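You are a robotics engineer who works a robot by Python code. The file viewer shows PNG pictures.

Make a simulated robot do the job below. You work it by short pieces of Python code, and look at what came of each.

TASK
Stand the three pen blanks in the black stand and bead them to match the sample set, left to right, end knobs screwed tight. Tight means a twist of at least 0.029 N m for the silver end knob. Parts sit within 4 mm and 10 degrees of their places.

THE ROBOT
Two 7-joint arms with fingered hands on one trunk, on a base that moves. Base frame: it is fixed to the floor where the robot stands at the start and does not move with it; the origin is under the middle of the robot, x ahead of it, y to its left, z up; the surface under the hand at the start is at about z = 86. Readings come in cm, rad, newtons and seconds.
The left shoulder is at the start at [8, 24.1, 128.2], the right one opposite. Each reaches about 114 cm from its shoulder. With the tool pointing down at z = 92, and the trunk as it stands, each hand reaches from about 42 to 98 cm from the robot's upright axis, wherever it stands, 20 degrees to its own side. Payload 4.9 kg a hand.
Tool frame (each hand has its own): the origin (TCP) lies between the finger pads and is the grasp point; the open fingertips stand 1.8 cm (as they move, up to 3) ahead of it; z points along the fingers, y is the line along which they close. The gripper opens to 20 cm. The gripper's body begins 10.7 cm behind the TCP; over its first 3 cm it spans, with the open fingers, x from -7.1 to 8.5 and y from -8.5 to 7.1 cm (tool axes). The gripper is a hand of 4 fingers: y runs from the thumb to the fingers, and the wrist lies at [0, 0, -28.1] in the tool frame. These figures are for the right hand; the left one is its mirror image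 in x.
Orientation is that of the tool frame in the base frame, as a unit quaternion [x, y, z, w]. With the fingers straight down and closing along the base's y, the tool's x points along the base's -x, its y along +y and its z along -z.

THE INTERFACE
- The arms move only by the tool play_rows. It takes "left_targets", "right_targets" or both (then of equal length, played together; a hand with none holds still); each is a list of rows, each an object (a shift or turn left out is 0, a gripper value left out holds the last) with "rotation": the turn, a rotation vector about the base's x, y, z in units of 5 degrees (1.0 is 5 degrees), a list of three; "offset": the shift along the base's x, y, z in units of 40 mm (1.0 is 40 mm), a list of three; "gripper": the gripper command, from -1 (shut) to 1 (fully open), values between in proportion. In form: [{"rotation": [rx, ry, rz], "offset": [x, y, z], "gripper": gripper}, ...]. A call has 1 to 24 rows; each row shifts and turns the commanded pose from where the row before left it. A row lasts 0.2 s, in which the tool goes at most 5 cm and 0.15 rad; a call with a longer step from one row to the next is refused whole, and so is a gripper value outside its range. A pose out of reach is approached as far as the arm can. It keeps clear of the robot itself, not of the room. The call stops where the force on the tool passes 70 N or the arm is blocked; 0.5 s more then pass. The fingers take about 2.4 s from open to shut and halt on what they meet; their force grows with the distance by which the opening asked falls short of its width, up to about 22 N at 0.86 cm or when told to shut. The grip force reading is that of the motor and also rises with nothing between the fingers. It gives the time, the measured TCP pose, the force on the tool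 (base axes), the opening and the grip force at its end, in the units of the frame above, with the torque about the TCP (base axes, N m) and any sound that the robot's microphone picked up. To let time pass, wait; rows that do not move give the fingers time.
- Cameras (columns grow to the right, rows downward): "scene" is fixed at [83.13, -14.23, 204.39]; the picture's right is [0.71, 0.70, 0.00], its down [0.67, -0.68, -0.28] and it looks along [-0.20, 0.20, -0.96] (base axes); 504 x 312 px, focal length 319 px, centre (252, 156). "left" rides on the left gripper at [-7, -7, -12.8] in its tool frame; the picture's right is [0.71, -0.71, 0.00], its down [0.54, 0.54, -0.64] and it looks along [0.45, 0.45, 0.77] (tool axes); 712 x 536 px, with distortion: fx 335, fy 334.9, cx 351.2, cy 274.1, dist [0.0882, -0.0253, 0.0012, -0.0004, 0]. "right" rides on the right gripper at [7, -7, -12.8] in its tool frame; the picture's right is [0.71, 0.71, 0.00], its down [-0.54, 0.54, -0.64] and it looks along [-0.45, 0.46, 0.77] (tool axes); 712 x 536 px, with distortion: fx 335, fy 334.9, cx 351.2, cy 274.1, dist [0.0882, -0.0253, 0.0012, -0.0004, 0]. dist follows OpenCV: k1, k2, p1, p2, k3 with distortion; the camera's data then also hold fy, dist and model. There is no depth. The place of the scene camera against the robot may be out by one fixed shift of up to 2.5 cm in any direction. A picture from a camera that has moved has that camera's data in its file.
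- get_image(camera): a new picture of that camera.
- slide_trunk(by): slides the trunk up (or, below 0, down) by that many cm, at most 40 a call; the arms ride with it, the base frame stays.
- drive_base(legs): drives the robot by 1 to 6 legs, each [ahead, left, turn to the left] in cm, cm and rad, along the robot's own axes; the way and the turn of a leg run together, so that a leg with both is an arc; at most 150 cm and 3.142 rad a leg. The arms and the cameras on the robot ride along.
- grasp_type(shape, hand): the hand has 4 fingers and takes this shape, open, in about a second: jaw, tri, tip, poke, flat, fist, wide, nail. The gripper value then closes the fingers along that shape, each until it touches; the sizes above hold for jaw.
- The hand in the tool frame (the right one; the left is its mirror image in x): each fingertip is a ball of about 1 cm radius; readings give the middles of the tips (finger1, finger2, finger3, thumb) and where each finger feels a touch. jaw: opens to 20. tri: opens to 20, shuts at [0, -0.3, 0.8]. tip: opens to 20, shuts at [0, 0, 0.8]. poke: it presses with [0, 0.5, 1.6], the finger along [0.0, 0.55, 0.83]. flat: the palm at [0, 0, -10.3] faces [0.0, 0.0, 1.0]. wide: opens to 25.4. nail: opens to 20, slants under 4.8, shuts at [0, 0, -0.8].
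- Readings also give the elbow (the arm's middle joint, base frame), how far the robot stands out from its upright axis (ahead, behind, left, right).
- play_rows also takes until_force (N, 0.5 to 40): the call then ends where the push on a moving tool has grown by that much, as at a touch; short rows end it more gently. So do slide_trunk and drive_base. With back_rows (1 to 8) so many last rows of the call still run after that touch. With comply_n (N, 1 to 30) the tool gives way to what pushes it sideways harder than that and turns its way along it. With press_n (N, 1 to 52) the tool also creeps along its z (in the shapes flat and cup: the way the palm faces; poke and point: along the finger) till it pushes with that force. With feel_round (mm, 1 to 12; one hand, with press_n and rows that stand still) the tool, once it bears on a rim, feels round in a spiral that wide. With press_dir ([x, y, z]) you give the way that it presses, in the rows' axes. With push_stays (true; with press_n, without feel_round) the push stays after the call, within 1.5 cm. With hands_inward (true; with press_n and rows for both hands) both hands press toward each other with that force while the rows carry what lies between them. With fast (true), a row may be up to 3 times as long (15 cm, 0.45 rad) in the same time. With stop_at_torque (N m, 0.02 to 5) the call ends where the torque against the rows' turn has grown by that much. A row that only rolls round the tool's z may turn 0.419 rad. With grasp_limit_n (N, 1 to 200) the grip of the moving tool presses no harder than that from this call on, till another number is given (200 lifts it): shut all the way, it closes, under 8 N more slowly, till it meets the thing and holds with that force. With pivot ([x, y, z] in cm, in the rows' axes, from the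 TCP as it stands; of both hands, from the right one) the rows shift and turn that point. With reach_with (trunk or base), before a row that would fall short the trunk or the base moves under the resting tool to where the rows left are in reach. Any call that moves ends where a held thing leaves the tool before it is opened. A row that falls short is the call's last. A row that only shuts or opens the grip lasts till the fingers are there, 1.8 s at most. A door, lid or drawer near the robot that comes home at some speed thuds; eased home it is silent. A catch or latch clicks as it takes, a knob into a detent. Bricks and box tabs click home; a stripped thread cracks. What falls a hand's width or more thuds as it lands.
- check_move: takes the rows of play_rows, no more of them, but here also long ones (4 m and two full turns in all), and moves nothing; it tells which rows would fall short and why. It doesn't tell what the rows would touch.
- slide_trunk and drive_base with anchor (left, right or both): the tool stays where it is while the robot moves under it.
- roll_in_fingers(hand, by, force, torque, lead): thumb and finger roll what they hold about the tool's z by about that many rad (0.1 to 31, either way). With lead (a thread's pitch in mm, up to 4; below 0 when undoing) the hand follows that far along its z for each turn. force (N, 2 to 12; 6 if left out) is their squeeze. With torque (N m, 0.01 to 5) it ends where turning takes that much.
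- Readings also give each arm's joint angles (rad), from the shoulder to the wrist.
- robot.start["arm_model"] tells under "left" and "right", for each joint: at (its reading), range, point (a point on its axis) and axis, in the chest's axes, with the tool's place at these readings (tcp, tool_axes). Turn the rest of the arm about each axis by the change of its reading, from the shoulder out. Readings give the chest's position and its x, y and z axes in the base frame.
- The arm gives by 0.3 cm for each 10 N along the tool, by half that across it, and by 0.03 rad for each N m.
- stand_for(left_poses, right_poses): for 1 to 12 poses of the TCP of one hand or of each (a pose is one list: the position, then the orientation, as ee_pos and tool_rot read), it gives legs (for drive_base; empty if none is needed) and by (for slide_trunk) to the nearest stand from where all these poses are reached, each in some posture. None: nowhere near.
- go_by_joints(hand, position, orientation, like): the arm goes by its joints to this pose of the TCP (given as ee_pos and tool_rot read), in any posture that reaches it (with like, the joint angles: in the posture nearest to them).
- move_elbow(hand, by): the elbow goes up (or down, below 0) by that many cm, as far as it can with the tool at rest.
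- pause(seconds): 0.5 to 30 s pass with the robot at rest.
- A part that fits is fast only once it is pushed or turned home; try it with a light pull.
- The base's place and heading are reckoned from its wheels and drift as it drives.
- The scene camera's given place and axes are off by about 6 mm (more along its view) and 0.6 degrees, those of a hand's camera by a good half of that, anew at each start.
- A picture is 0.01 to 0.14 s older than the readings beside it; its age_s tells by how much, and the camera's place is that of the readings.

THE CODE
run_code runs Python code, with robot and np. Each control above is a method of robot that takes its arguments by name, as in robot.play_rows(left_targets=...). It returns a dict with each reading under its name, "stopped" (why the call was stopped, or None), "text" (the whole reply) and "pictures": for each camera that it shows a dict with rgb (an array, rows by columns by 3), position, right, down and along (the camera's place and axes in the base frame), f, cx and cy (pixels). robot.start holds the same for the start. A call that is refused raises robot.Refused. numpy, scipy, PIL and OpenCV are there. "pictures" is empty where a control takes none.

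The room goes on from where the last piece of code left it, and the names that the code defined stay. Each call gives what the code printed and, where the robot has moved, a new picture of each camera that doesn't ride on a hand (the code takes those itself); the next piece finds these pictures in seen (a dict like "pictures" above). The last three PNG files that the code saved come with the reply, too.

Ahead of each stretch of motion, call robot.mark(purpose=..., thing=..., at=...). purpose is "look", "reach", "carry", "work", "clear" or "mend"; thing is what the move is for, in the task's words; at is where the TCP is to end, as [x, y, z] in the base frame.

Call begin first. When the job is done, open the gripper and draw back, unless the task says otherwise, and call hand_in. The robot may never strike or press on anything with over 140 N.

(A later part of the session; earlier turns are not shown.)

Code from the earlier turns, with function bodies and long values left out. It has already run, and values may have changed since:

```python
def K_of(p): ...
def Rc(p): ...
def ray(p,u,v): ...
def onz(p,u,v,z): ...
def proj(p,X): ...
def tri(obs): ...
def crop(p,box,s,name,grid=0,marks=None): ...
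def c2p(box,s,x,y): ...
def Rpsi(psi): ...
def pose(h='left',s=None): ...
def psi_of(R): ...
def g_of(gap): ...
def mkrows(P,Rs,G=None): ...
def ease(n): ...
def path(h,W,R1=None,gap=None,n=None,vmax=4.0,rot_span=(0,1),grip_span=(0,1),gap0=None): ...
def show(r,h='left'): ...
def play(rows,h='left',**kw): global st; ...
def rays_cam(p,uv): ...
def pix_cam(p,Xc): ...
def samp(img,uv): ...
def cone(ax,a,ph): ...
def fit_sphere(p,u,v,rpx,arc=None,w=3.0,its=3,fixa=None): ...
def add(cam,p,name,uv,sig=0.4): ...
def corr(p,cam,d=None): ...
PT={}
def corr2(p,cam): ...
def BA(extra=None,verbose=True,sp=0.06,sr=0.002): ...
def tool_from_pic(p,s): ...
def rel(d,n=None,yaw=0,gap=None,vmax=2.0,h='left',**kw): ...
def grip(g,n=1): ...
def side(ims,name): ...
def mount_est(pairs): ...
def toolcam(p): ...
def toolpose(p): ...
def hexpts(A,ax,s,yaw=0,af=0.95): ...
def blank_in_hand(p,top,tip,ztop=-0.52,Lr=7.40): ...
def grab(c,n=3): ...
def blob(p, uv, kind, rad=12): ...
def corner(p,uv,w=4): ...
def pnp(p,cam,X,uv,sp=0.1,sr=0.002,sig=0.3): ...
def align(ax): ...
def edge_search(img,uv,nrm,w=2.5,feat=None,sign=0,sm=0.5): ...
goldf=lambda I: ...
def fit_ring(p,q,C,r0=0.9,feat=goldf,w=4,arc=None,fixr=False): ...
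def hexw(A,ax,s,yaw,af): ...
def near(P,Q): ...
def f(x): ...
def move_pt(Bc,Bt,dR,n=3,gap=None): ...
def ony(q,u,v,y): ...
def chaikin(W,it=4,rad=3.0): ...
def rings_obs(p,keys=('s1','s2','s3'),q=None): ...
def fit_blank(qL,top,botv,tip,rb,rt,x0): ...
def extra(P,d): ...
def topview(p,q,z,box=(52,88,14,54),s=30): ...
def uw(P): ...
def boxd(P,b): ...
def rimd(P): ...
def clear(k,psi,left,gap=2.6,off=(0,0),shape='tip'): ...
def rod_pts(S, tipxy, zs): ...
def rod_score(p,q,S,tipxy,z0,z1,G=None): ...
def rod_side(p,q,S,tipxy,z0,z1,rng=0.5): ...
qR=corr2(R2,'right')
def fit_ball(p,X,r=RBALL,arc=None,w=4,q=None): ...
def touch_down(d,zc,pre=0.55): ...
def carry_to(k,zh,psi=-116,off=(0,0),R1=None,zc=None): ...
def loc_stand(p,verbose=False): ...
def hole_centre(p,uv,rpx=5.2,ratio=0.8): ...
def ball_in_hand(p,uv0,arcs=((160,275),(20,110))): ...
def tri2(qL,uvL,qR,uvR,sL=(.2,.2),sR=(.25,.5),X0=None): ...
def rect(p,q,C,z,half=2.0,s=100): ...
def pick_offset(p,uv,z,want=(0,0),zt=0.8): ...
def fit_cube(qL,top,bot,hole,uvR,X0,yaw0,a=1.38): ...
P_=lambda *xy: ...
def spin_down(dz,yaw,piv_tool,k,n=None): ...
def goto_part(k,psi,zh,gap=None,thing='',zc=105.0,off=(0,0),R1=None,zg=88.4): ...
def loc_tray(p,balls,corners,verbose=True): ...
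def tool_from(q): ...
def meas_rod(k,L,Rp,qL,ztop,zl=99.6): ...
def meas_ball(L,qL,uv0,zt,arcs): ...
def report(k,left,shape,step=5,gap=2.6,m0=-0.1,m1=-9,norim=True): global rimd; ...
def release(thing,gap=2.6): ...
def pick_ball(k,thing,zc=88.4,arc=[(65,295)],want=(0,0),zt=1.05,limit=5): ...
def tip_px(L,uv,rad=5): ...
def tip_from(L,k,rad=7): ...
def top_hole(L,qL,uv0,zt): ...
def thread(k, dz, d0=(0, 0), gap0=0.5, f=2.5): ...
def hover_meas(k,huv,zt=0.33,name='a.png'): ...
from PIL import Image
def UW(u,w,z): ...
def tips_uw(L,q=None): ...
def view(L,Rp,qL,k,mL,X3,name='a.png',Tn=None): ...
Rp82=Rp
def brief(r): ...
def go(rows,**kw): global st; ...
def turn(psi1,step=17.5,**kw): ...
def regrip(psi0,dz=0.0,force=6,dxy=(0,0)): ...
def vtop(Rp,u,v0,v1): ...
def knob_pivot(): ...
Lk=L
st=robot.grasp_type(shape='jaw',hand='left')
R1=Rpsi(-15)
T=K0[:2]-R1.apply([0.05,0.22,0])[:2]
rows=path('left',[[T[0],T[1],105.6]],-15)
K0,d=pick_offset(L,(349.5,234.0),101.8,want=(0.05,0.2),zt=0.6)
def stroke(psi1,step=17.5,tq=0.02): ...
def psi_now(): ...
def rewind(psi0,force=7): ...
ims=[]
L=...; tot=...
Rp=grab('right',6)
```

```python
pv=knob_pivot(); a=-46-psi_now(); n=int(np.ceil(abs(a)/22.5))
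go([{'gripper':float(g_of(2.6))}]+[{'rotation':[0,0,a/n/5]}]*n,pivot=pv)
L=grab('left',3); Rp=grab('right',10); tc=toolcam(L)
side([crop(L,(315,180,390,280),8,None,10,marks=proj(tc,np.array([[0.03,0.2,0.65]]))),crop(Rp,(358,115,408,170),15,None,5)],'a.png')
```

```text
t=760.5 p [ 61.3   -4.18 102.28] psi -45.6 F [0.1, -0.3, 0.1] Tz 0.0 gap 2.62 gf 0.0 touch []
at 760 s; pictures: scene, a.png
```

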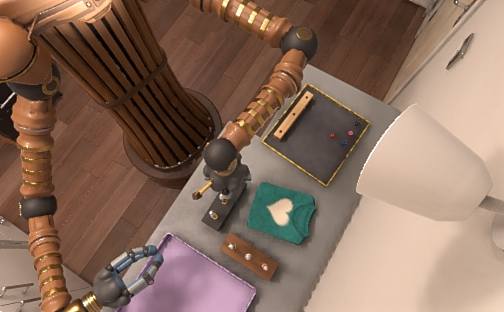

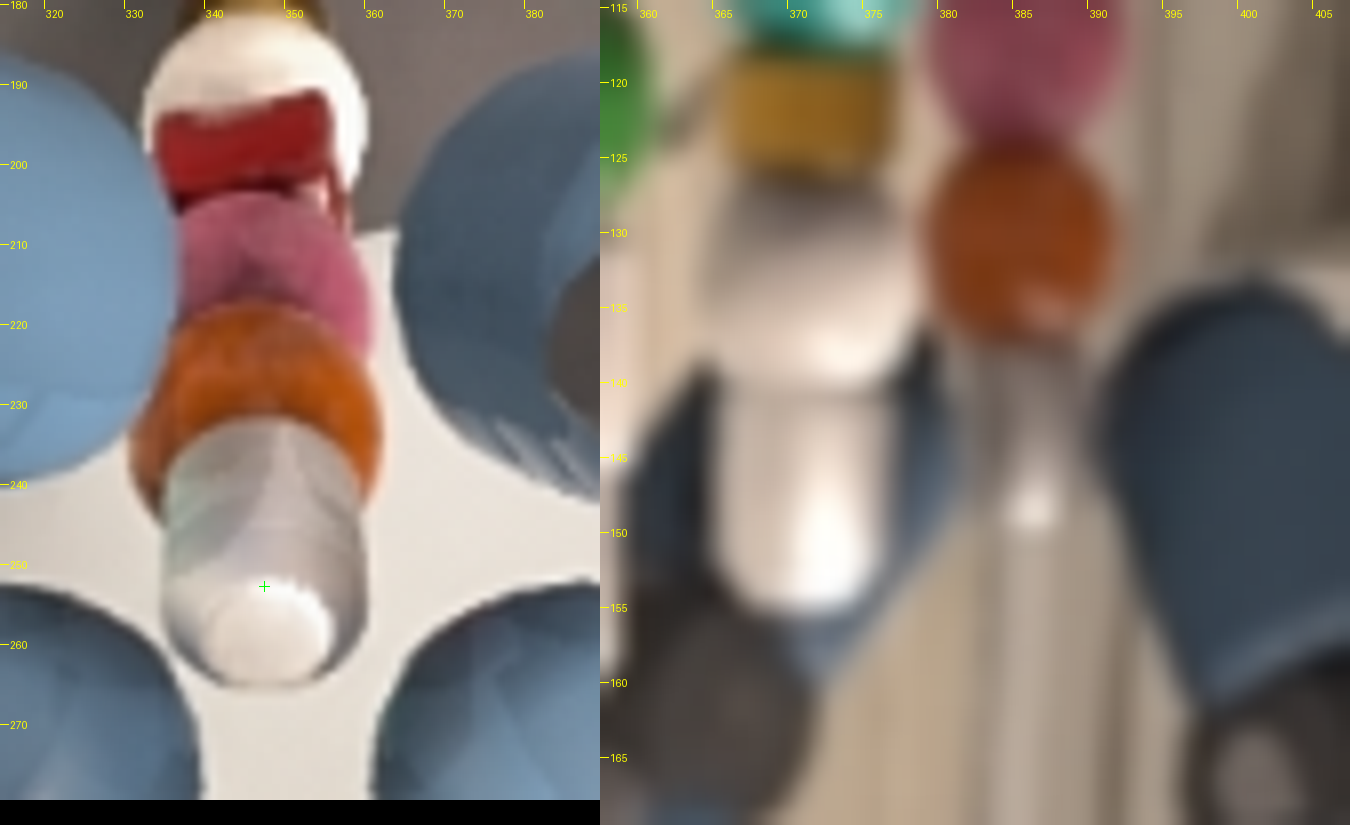

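```python
go([{'offset':[0.08/4,0.08/4,0]},{'gripper':-1}],grasp_limit_n=7)
go([{'gripper':-1}],grasp_limit_n=14); print(st.get('left_touch'))
p,R=pose(); robot.mark(purpose='work',thing='silver end knob',at=[*map(float,p)])
a0=psi_now()
turn(a0-69,step=3.0,stop_at_torque=0.04,pivot=knob_pivot()); print(st.get('left_touch'),'turned',a0-psi_now())
Tz=[robot.pause(seconds=0.5)['left_ft_torque'][2] for i in range(4)]; print(Tz,np.mean(Tz))
L=grab('left',3); Rp=grab('right',6)
side([crop(L,(315,190,390,290),7,None,10),crop(Rp,(300,0,440,175),4,None,10)],'a.png')
```

```text
t=761.9 p [ 61.33  -4.04 102.26] psi -46.1 F [-0.2, 0.7, 0.4] Tz 0.0 gap 0.41 gf 6.8 touch [0, 1, 2, 3]  
t=762.7 p [ 61.32  -4.03 102.23] psi -46.1 F [0.8, 0.2, -0.9] Tz 0.06 gap 0.48 gf 13.4 touch [0, 1, 2, 3]  
[[-0.52, 0.0, 0.7], [-0.08, 0.66, 0.88], [0.55, 0.14, 0.8], [0.14, -0.49, 0.74]]
t=767.5 p [ 61.46  -3.98 102.25] psi -115.0 F [0.0, 1.1, -0.6] Tz 0.06 gap 0.45 gf 14.1 touch [0, 1, 2, 3]  
[[-0.63, -0.03, 0.72], [0.06, 0.86, 0.84], [0.55, 0.12, 0.77], [0.08, -0.33, 0.82]] turned 68.953973100197
[0.07, 0.02, 0.07, 0.08] 0.06000000000000001
at 770 s; pictures: scene, a.png
```

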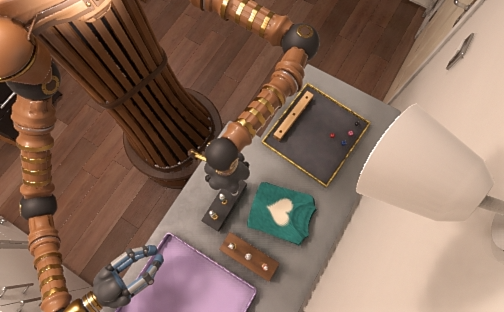

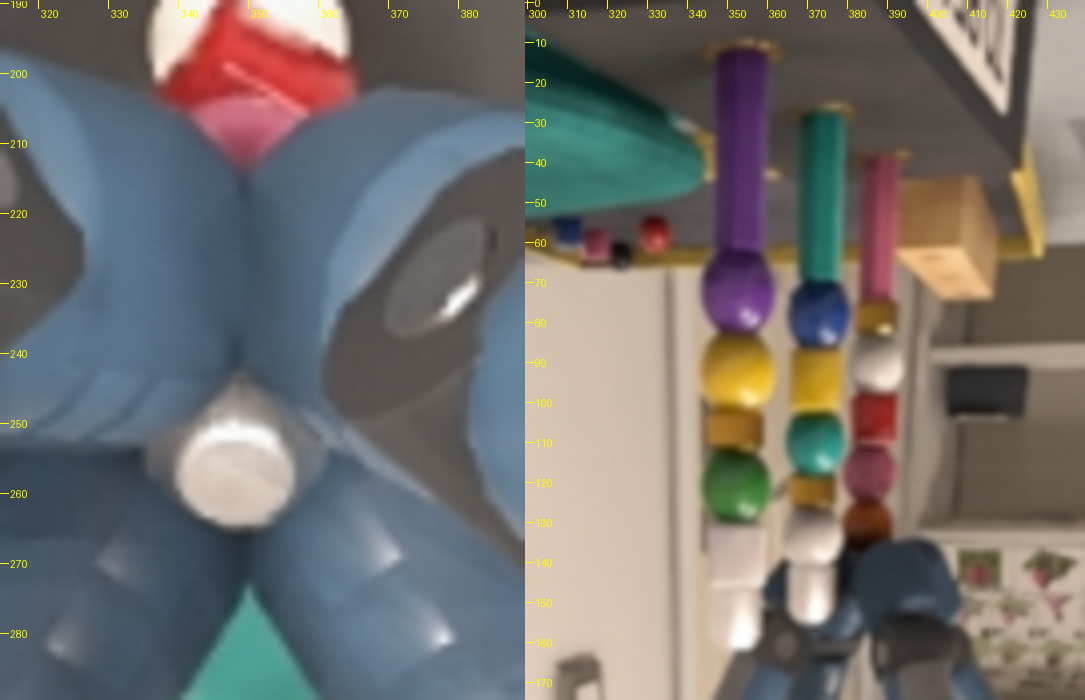

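```python
def meanT(n):
    rs=[robot.pause(seconds=0.5) for i in range(n)]; T=np.array([r['left_ft_torque'] for r in rs])
    ex={l for r in rs for l in r['text'].split('\n') if not l.startswith(('t:','left','right','trunk','robot x','stands','chest'))}
    print('Tz',T[:,2],'mean',T.mean(0).round(3),'F',np.mean([r['left_mean force'] for r in rs],0).round(2),ex); return T[:,2].mean()
meanT(8)
```

```text
Tz [0.05 0.04 0.04 0.03 0.06 0.04 0.06 0.08] mean [ 0.036 -0.011  0.05 ] F [0.8  1.58 0.01] set()
at 774 s; pictures: scene
```

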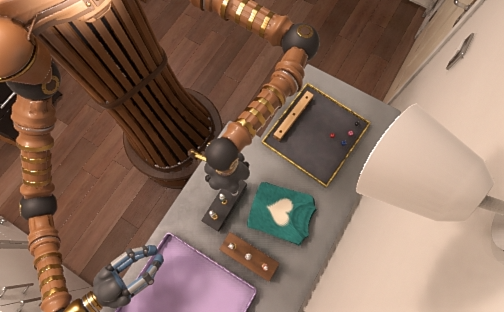

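```python
p,R=pose(); robot.mark(purpose='clear',thing='silver end knob',at=[float(p[0]),float(p[1]),104.8])
go([{'gripper':float(g_of(3.0))}])
T=np.array([63.05,-9.6])-Rpsi(-115).apply([0.03,0.2,0])[:2]
robot.mark(purpose='reach',thing='silver end knob (teal pen)',at=[float(T[0]),float(T[1]),102.25])
go(path('left',[[p[0],p[1],105.0],[(p[0]+T[0])/2,(p[1]+T[1])/2,105.5],[T[0],T[1],105.2],[T[0],T[1],104.6]],-115,vmax=1.8))
L=grab('left',3); Rp=grab('right',6)
side([crop(L,(300,160,400,290),6,None,10),crop(Rp,(340,115,405,190),10,None,5)],'a.png')
```

```text
t=774.8 p [ 61.42  -4.03 102.27] psi -115.0 F [0.5, 0.4, -0.1] Tz -0.01 gap 3.1 gf 0.1 touch []  
t=776.6 p [ 62.81  -9.5  104.44] psi -114.9 F [0.5, -0.3, -1.0] Tz 0.0 gap 3.11 gf 0.1 touch []
at 777 s; pictures: scene, a.png
```

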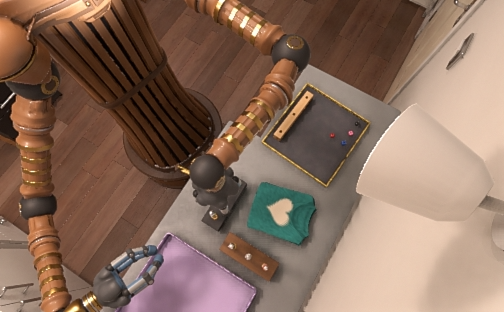

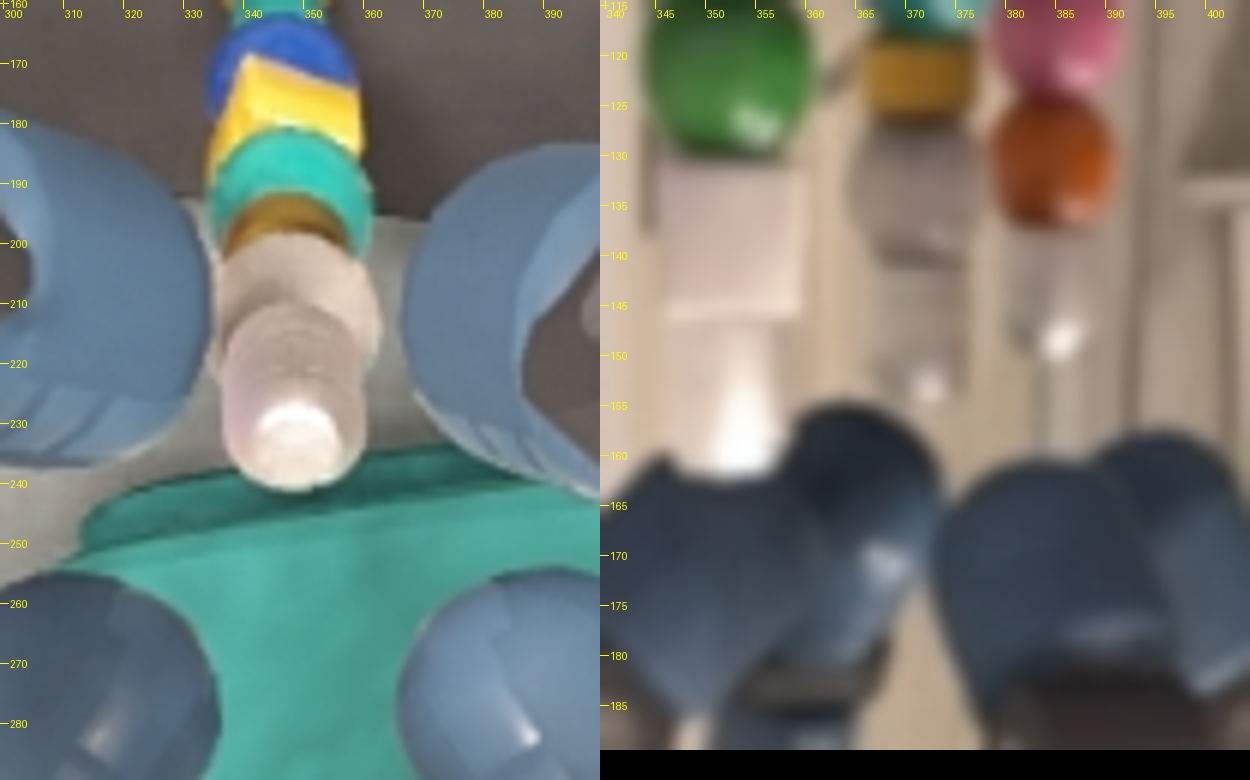

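```python
def check_knob(uv):
    K0,d=pick_offset(L,uv,101.65,want=(0.03,0.18),zt=0.6); print(K0,d); dz=102.25-pose()[0][2]
    go([{'offset':[d[0]/4,d[1]/4,dz*0.4/4]},{'offset':[0,0,dz*0.35/4]},{'offset':[0,0,dz*0.25/4]},{'gripper':-1}],grasp_limit_n=7)
    if not all(t is not None for t in st.get('left_touch',[None])): print('touch?'); return
    go([{'gripper':-1}],grasp_limit_n=14); print(st['left_touch'])
    p,R=pose(); robot.mark(purpose='work',thing='silver end knob',at=[*map(float,p)])
    a0=psi_now(); turn(a0-33,step=3.0,stop_at_torque=0.05,pivot=knob_pivot()); print('turned',a0-psi_now())
    return meanT(8)
check_knob((348.5,230.3))
L=grab('left',3); Rp=grab('right',6)
side([crop(L,(315,190,390,290),7,None,10),crop(Rp,(300,0,440,175),4,None,10)],'a.png')
```

```text
[ 63.007  -9.608 101.65 ] [ 0.112  0.074 -2.295]
t=779.8 p [ 62.93  -9.42 102.42] psi -114.9 F [-0.7, -0.9, 0.7] Tz -0.04 gap 0.72 gf 7.2 touch [0, 1, 2, 3]  
t=780.5 p [ 62.93  -9.4  102.37] psi -114.9 F [0.8, -0.1, 0.7] Tz -0.02 gap 0.77 gf 13.4 touch [0, 1, 2, 3]  
[[-0.66, 0.1, 0.75], [0.06, 0.83, 0.75], [0.58, 0.02, 0.81], [-0.1, -0.42, 0.74]]
t=782.8 p [ 62.92  -9.24 102.49] psi -138.1 F [0.6, -2.3, 0.6] Tz 0.03 gap 0.71 gf 14.0 touch [0, 1, 2, 3] stopped in row 9 (left hand): the torque grew by the amount asked; the commanded pose is now the measured one 
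turned 23.14811954618365
Tz [0.07 0.09 0.07 0.08 0.11 0.1  0.08 0.02] mean [-0.035 -0.029  0.078] F [ 1.74 -1.83  0.01] set()
at 787 s; pictures: scene, a.png
```

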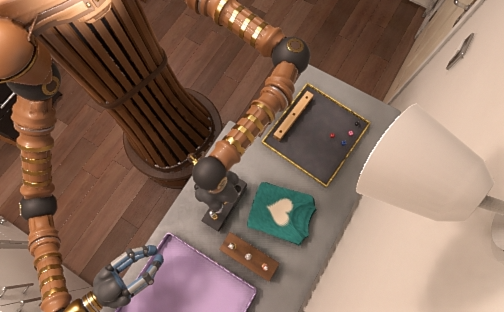

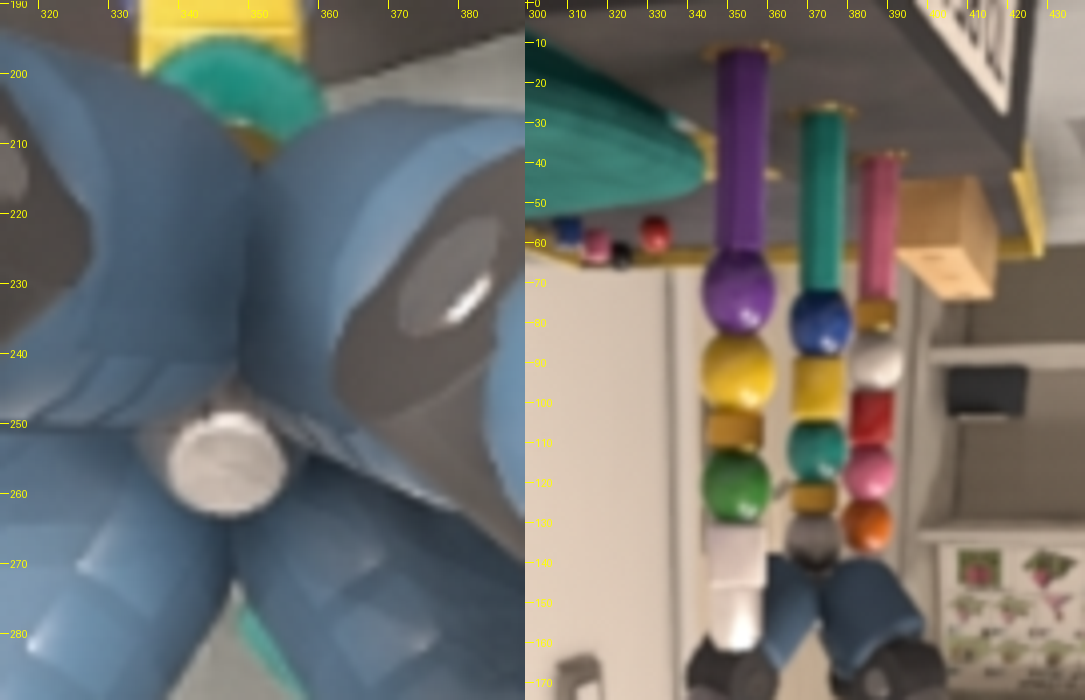

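```python
p,R=pose(); robot.mark(purpose='clear',thing='silver end knob',at=[float(p[0]),float(p[1]),104.8])
go([{'gripper':float(g_of(3.0))}])
T=np.array([64.68,-15.6])-Rpsi(-130).apply([0.03,0.2,0])[:2]
robot.mark(purpose='reach',thing='silver end knob (purple pen)',at=[float(T[0]),float(T[1]),102.25])
go(path('left',[[p[0],p[1],105.0],[(p[0]+T[0])/2,(p[1]+T[1])/2,105.5],[T[0],T[1],105.2],[T[0],T[1],104.6]],-130,vmax=1.8))
L=grab('left',3); Rp=grab('right',6)
side([crop(L,(300,160,400,290),6,None,10),crop(Rp,(300,0,440,175),4,None,10)],'a.png')
```

```text
t=788.3 p [ 62.89  -9.2  102.49] psi -138.3 F [-1.0, -0.2, -0.3] Tz -0.07 gap 3.04 gf 0.1 touch []  
t=790.0 p [ 64.56 -15.62 104.5 ] psi -129.9 F [-0.3, -0.5, 0.0] Tz 0.02 gap 3.05 gf 0.2 touch []
at 790 s; pictures: scene, a.png
```

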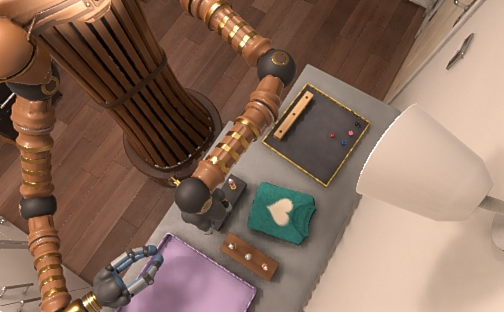

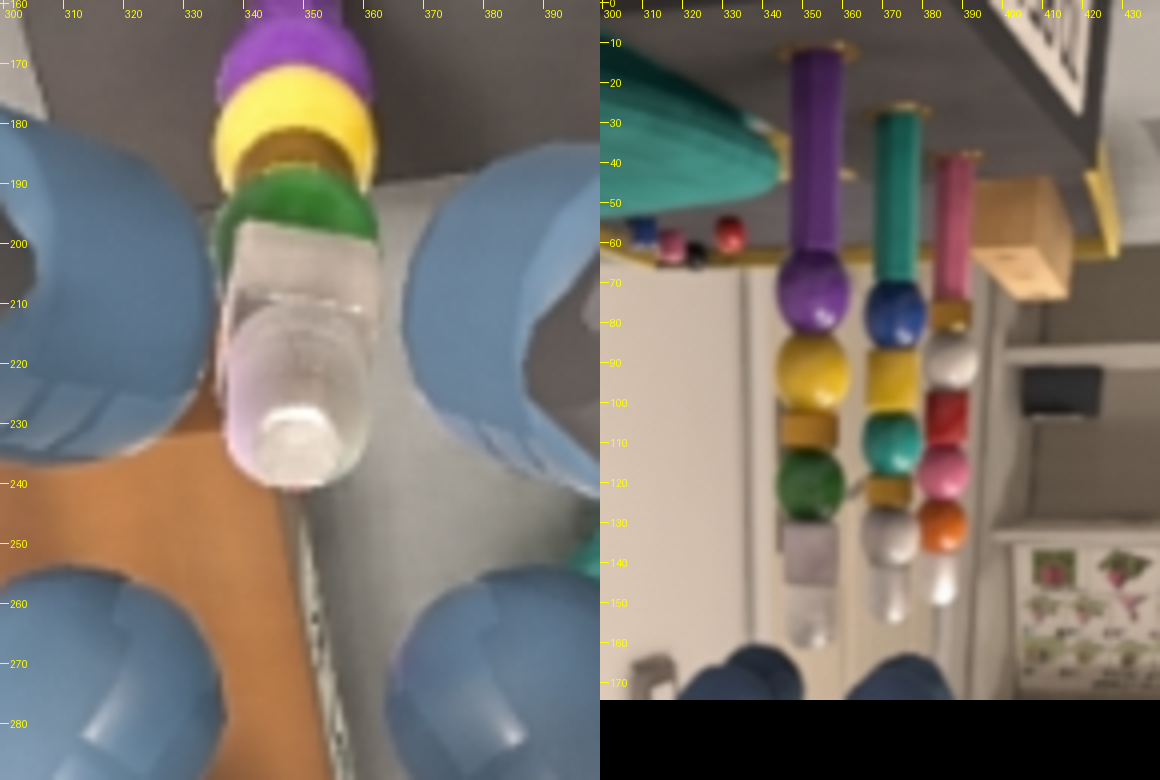

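```python
K0,d=pick_offset(L,(349.2,230.0),101.65,want=(0.03,0.18),zt=0.6); print(K0,d); dz=102.3-pose()[0][2]
go([{'offset':[d[0]/4,d[1]/4,dz*0.4/4]},{'offset':[0,0,dz*0.35/4]},{'offset':[0,0,dz*0.25/4]},{'gripper':-1}],grasp_limit_n=7)
if all(t is not None for t in st.get('left_touch',[None])):
    go([{'gripper':-1}],grasp_limit_n=13); print(st['left_touch'])
    p,R=pose(); robot.mark(purpose='work',thing='silver end knob',at=[*map(float,p)])
    a0=psi_now(); turn(a0-20,step=2.5,stop_at_torque=0.045,pivot=knob_pivot()); print('turned',a0-psi_now())
    meanT(8)
L=grab('left',3); Rp=grab('right',6)
side([crop(L,(315,190,390,290),7,None,10),crop(Rp,(300,0,440,175),4,None,10)],'a.png')
```

```text
[ 64.731 -15.707 101.65 ] [ 0.075  0.072 -2.238]
t=792.4 p [ 64.66 -15.54 102.35] psi -130.2 F [0.0, 0.5, -0.3] Tz -0.02 gap 0.88 gf 7.2 touch [0, 1, 2, 3]  
t=793.0 p [ 64.67 -15.54 102.34] psi -130.2 F [0.1, 0.3, 0.7] Tz -0.03 gap 0.88 gf 13.7 touch [0, 1, 2, 3]  
[[-0.71, -0.03, 0.77], [-0.07, 0.53, 0.77], [0.56, -0.15, 0.85], [-0.15, -0.72, 0.66]]
t=794.9 p [ 64.61 -15.69 102.4 ] psi -149.9 F [0.9, -0.3, -0.2] Tz 0.05 gap 0.89 gf 13.4 touch [0, 1, 2, 3]  
turned 19.669554879099792
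Tz [ 0.01  0.02  0.06 -0.03  0.04  0.03  0.03  0.03] mean [-0.005 -0.041  0.024] F [ 0.78 -0.49 -0.01] set()
at 799 s; pictures: scene, a.png
```

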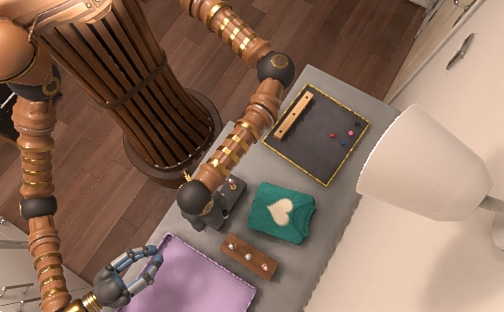

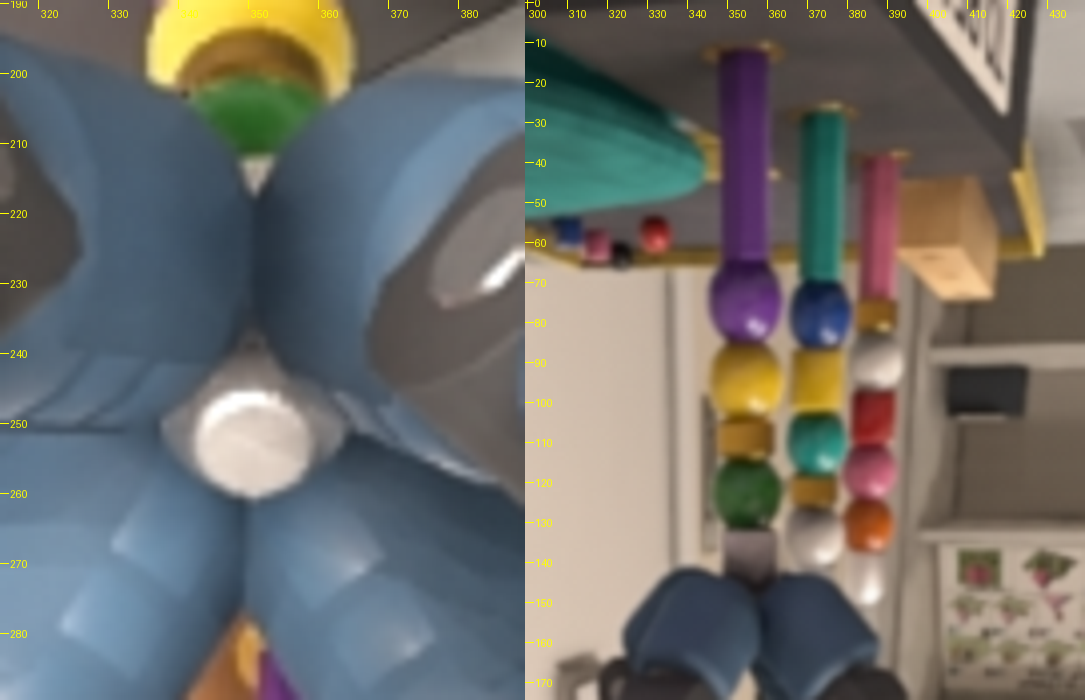

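```python
a0=psi_now(); turn(a0-12,step=2.0,stop_at_torque=0.025,pivot=knob_pivot()); print('turned',a0-psi_now(),st.get('left_touch'))
m=meanT(10)
L=grab('left',3); Rp=grab('right',6)
side([crop(L,(315,190,390,290),7,None,10),crop(Rp,(300,0,440,175),4,None,10)],'a.png')
```

```text
t=800.5 p [ 64.65 -15.68 102.36] psi -162.1 F [0.0, -0.9, -0.5] Tz 0.0 gap 0.85 gf 12.9 touch [0, 1, 2, 3]  
turned 12.18333133776278 [[-0.78, 0.04, 0.69], [0.06, 0.51, 0.78], [0.48, 0.01, 0.81], [0.01, -0.75, 0.66]]
Tz [0.05 0.05 0.06 0.03 0.   0.05 0.02 0.02 0.01 0.06] mean [-0.006 -0.026  0.035] F [ 0.74 -0.57 -0.12] set()
at 806 s; pictures: scene, a.png
```

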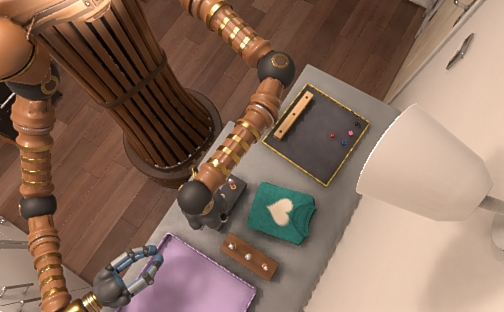

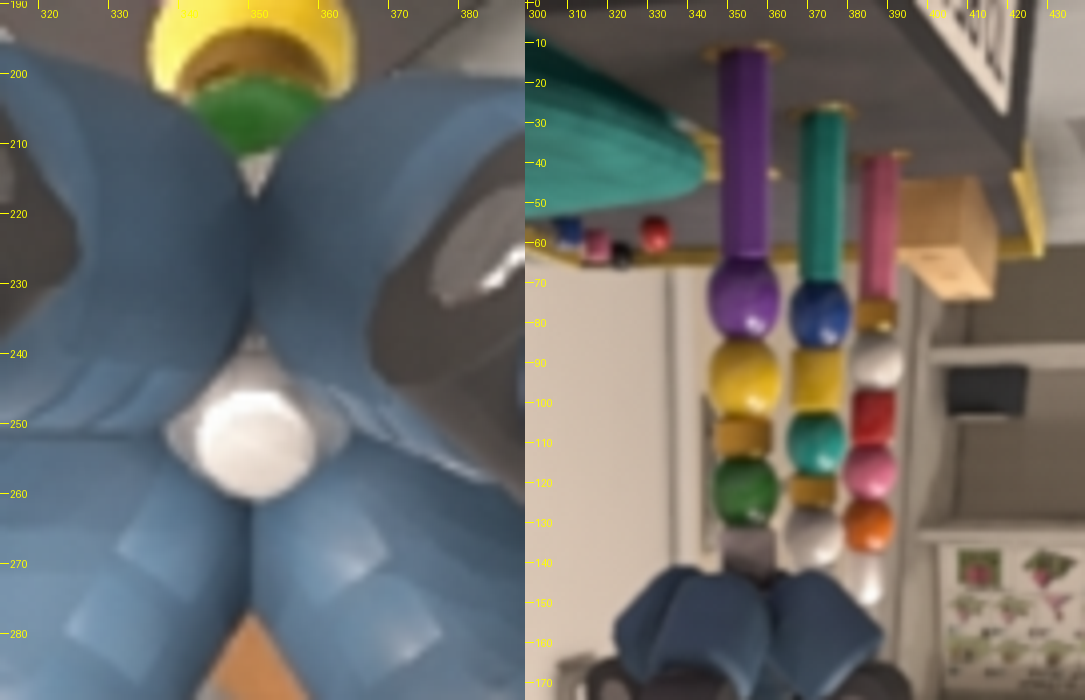

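```python
a0=psi_now(); turn(a0-40,step=3.0,stop_at_torque=0.025,pivot=knob_pivot()); print('turned',a0-psi_now(),st.get('left_touch'))
m=meanT(10)
L=grab('left',3); Rp=grab('right',6)
side([crop(L,(315,190,390,290),7,None,10),crop(Rp,(300,0,440,175),4,None,10)],'a.png')
```

```text
t=808.0 p [ 64.6  -15.69 102.37] psi -185.6 F [1.5, -1.6, -0.4] Tz 0.09 gap 0.89 gf 13.0 touch [0, 1, 2, 3] stopped in row 9 (left hand): the torque grew by the amount asked; the commanded pose is now the measured one 
turned 23.561364129608307 [[-0.68, 0.05, 0.69], [0.1, 0.54, 0.76], [0.56, -0.04, 0.74], [0.06, -0.63, 0.73]]
Tz [0.09 0.07 0.08 0.06 0.08 0.09 0.08 0.08 0.12 0.08] mean [-0.022 -0.037  0.083] F [ 1.61 -1.63 -0.  ] set()
at 813 s; pictures: scene, a.png
```

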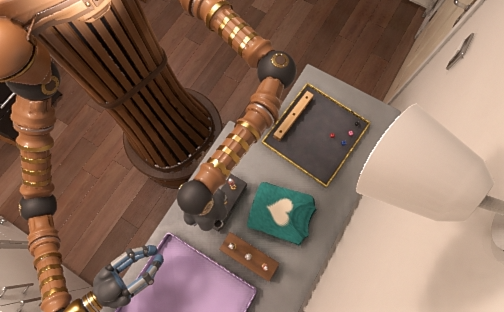

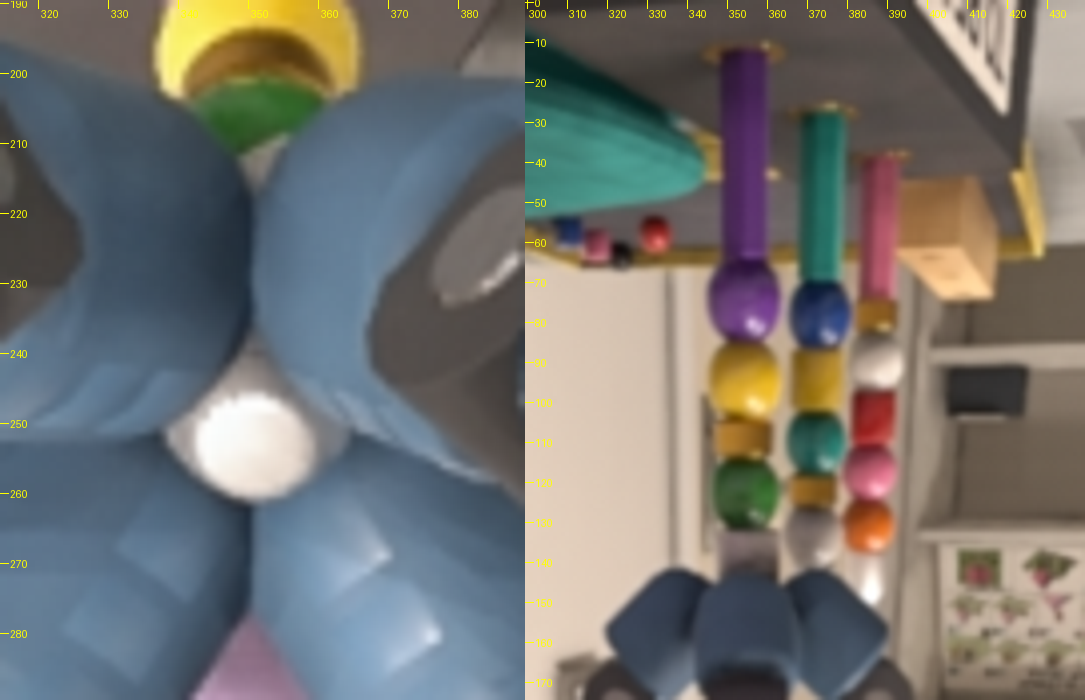

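```python
p,R=pose(); robot.mark(purpose='clear',thing='silver end knob',at=[58.0,-3.0,116.0])
go([{'gripper':float(g_of(3.2))}],grasp_limit_n=200)
rows=path('left',[[p[0],p[1],107.5],[62,-10,114],[58,-3,116]],-125,vmax=3.0,rot_span=(0.3,1))
rows[5]['gripper']=1.0
go(rows+[{'gripper':1.0}])
L=grab('left',4); Rp=grab('right',10); Lf=L; Rf=Rp
Image.fromarray(L['rgb']).resize((1424,1072)).save('b.png')
im=crop(Rp,(80,0,440,185),4,None).rotate(180); im.save('a.png')
side([crop(Rp82,(330,0,410,175),6,None,10),crop(Rp,(330,0,410,175),6,None,10)],'c.png')
```

```text
t=814.3 p [ 64.56 -15.64 102.37] psi -185.7 F [-0.2, -0.2, 0.5] Tz -0.01 gap 3.31 gf 0.0 touch []  
t=817.4 p [ 57.97  -2.89 116.08] psi -124.8 F [-0.6, -0.7, 0.5] Tz 0.01 gap 19.94 gf 0.0 touch []
at 817 s; pictures: scene, b.png, a.png, c.png
```

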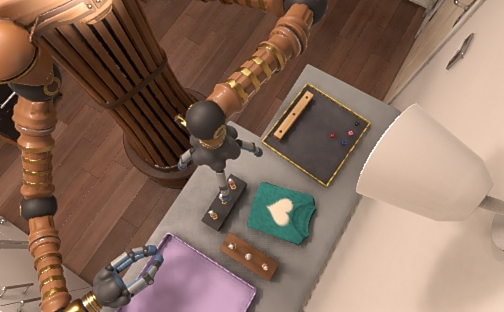

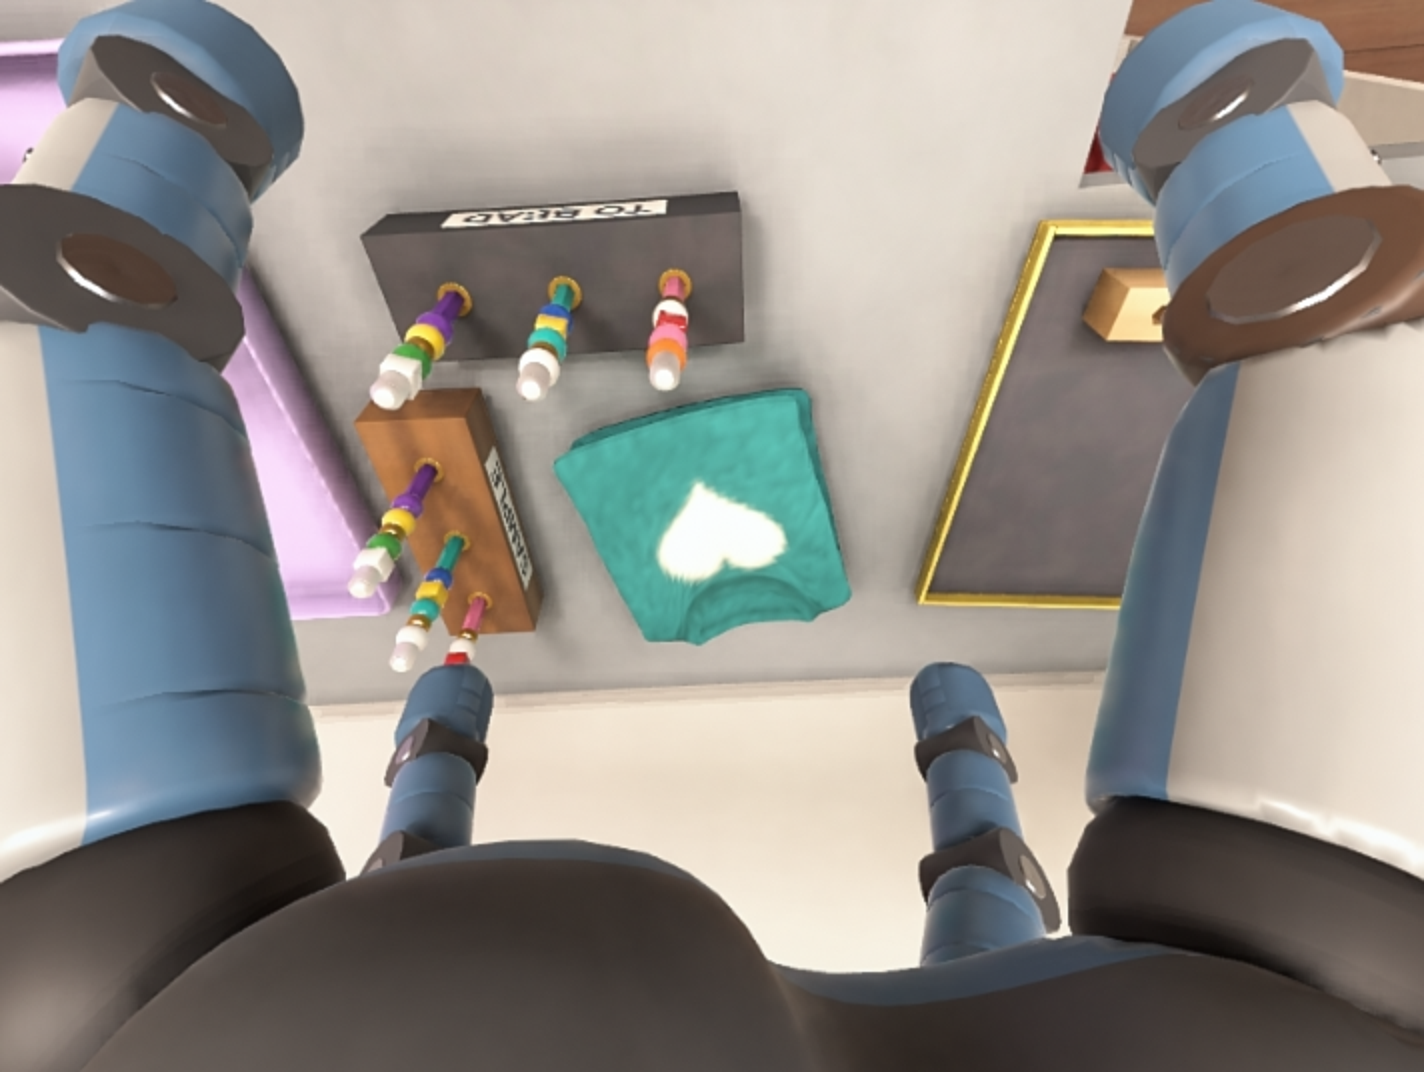

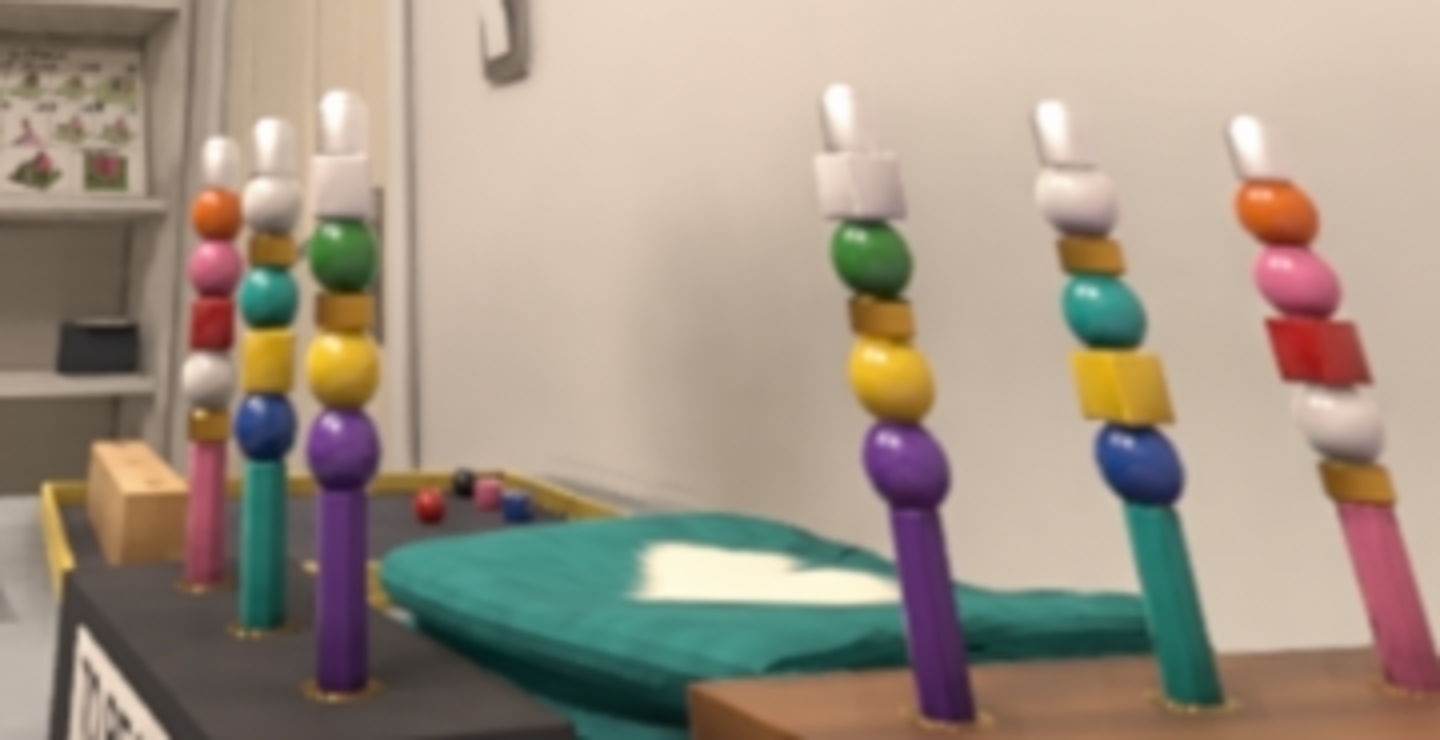

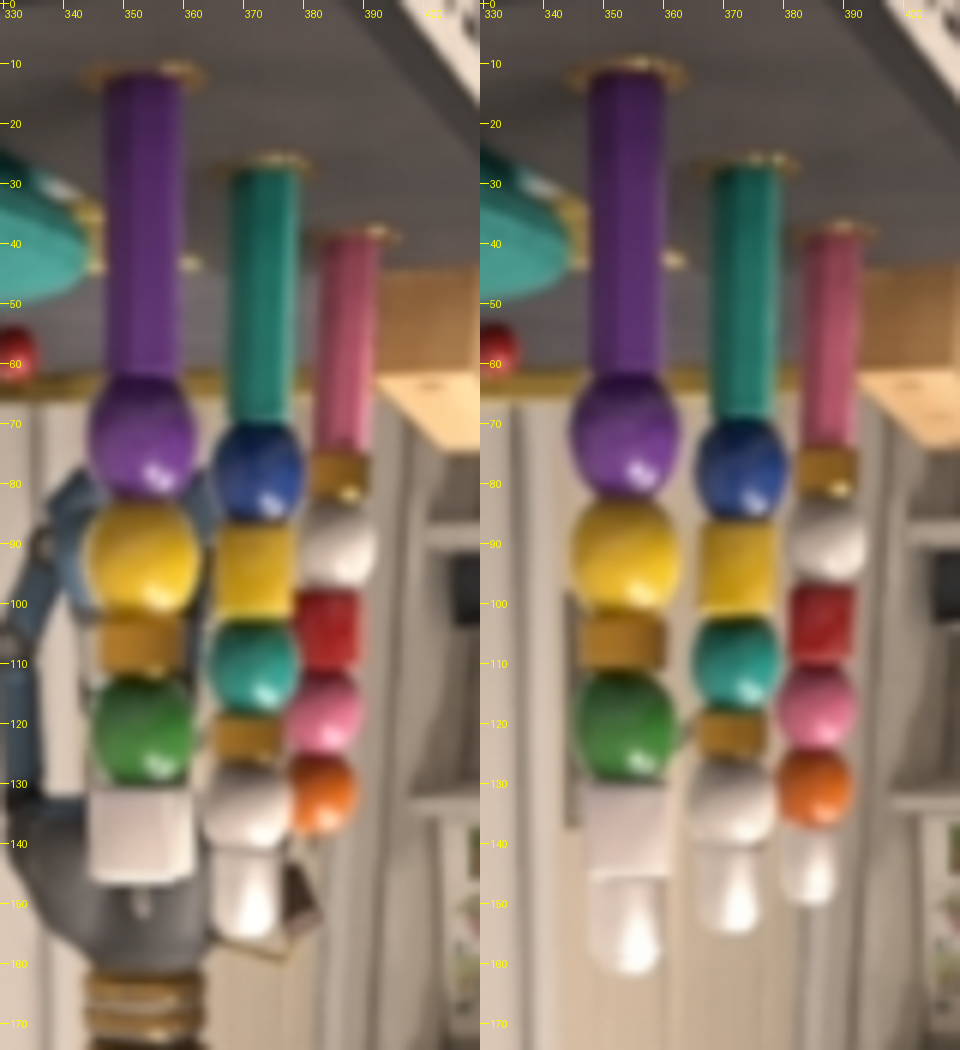

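```python
for k,uv in (('s1',(353.7,161.7)),('s2',(371.3,155.2)),('s3',(383.6,150.3))): print(k,'knob top',ony(qR,*uv,PT[k][1]))
p,R=pose('right'); G=p+np.array([-6,-5,7.0])
robot.mark(purpose='clear',thing='right hand away from the pens',at=[*map(float,G)])
rows=path('right',[G],None,n=8); rows[1]['gripper']=1.0
r=robot.check_move(right_targets=rows); print(r['text'][:120])
if 'every row is in reach' in r['text']: play(rows+[{'gripper':1.0}],h='right')
S=grab('scene',4); crop(S,(150,60,390,300),4,'a.png')
```

```text
s1 knob top [ 64.539 -15.797 102.029]
s2 knob top [ 62.949  -9.791 102.043]
s3 knob top [ 61.516  -3.788 102.072]
every row is in reach
right fingertips at the last pose, as now bent (base frame): [[55.1, -41.1, 109.6], [55.2, -40.4, 
t=820.2 right pos [ 56.5  -41.76 111.24] psi -289.09 z [ 0.087  0.965 -0.249] F [0.1, -0.6, -0.9] T [-0.02, 0.01, -0.02] gap 19.9 gf 0.0 stopped=None
    ["right joints allow a turn about the tool's z of: [5.411, -1.222]"]
at 820 s; pictures: scene, a.png
```

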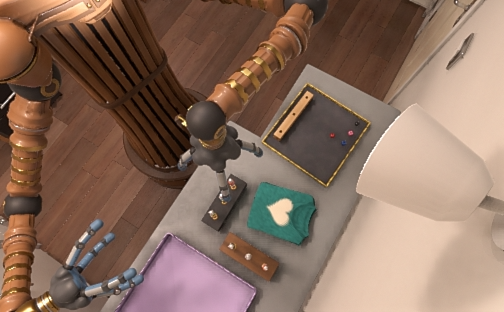

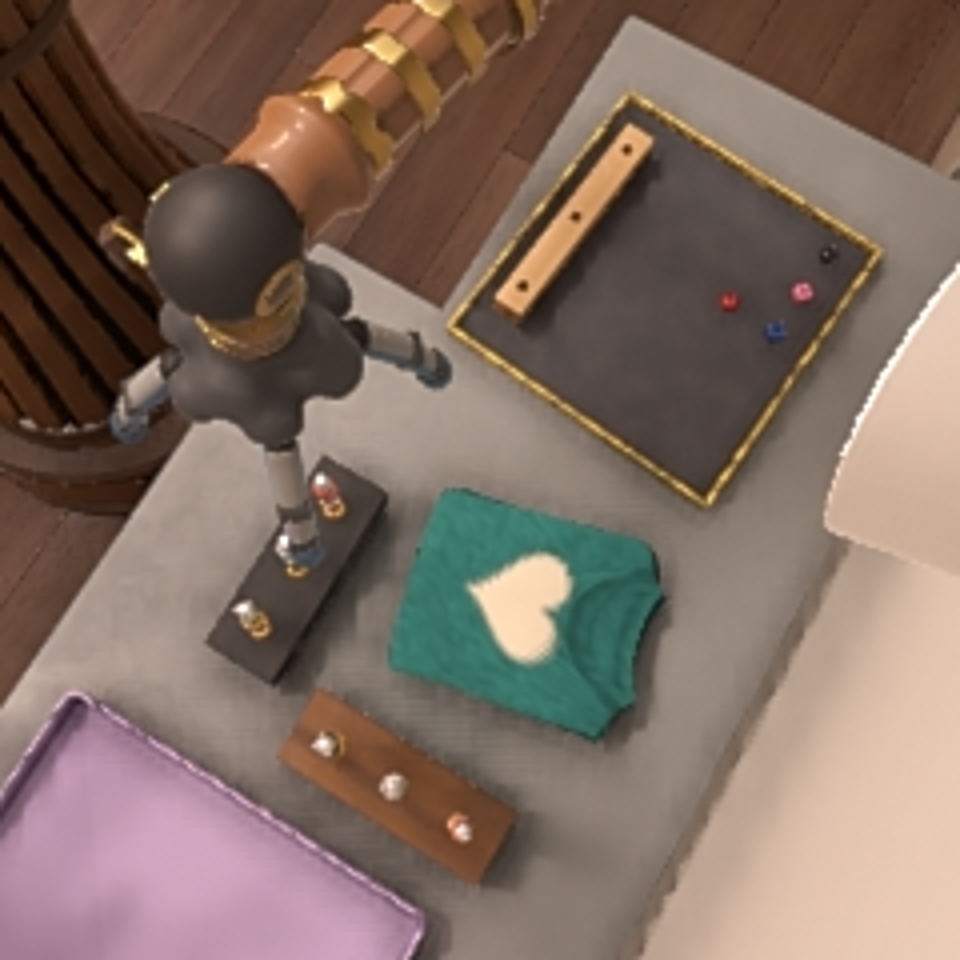

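Request:
hand_in()

```text
Handed in.
```

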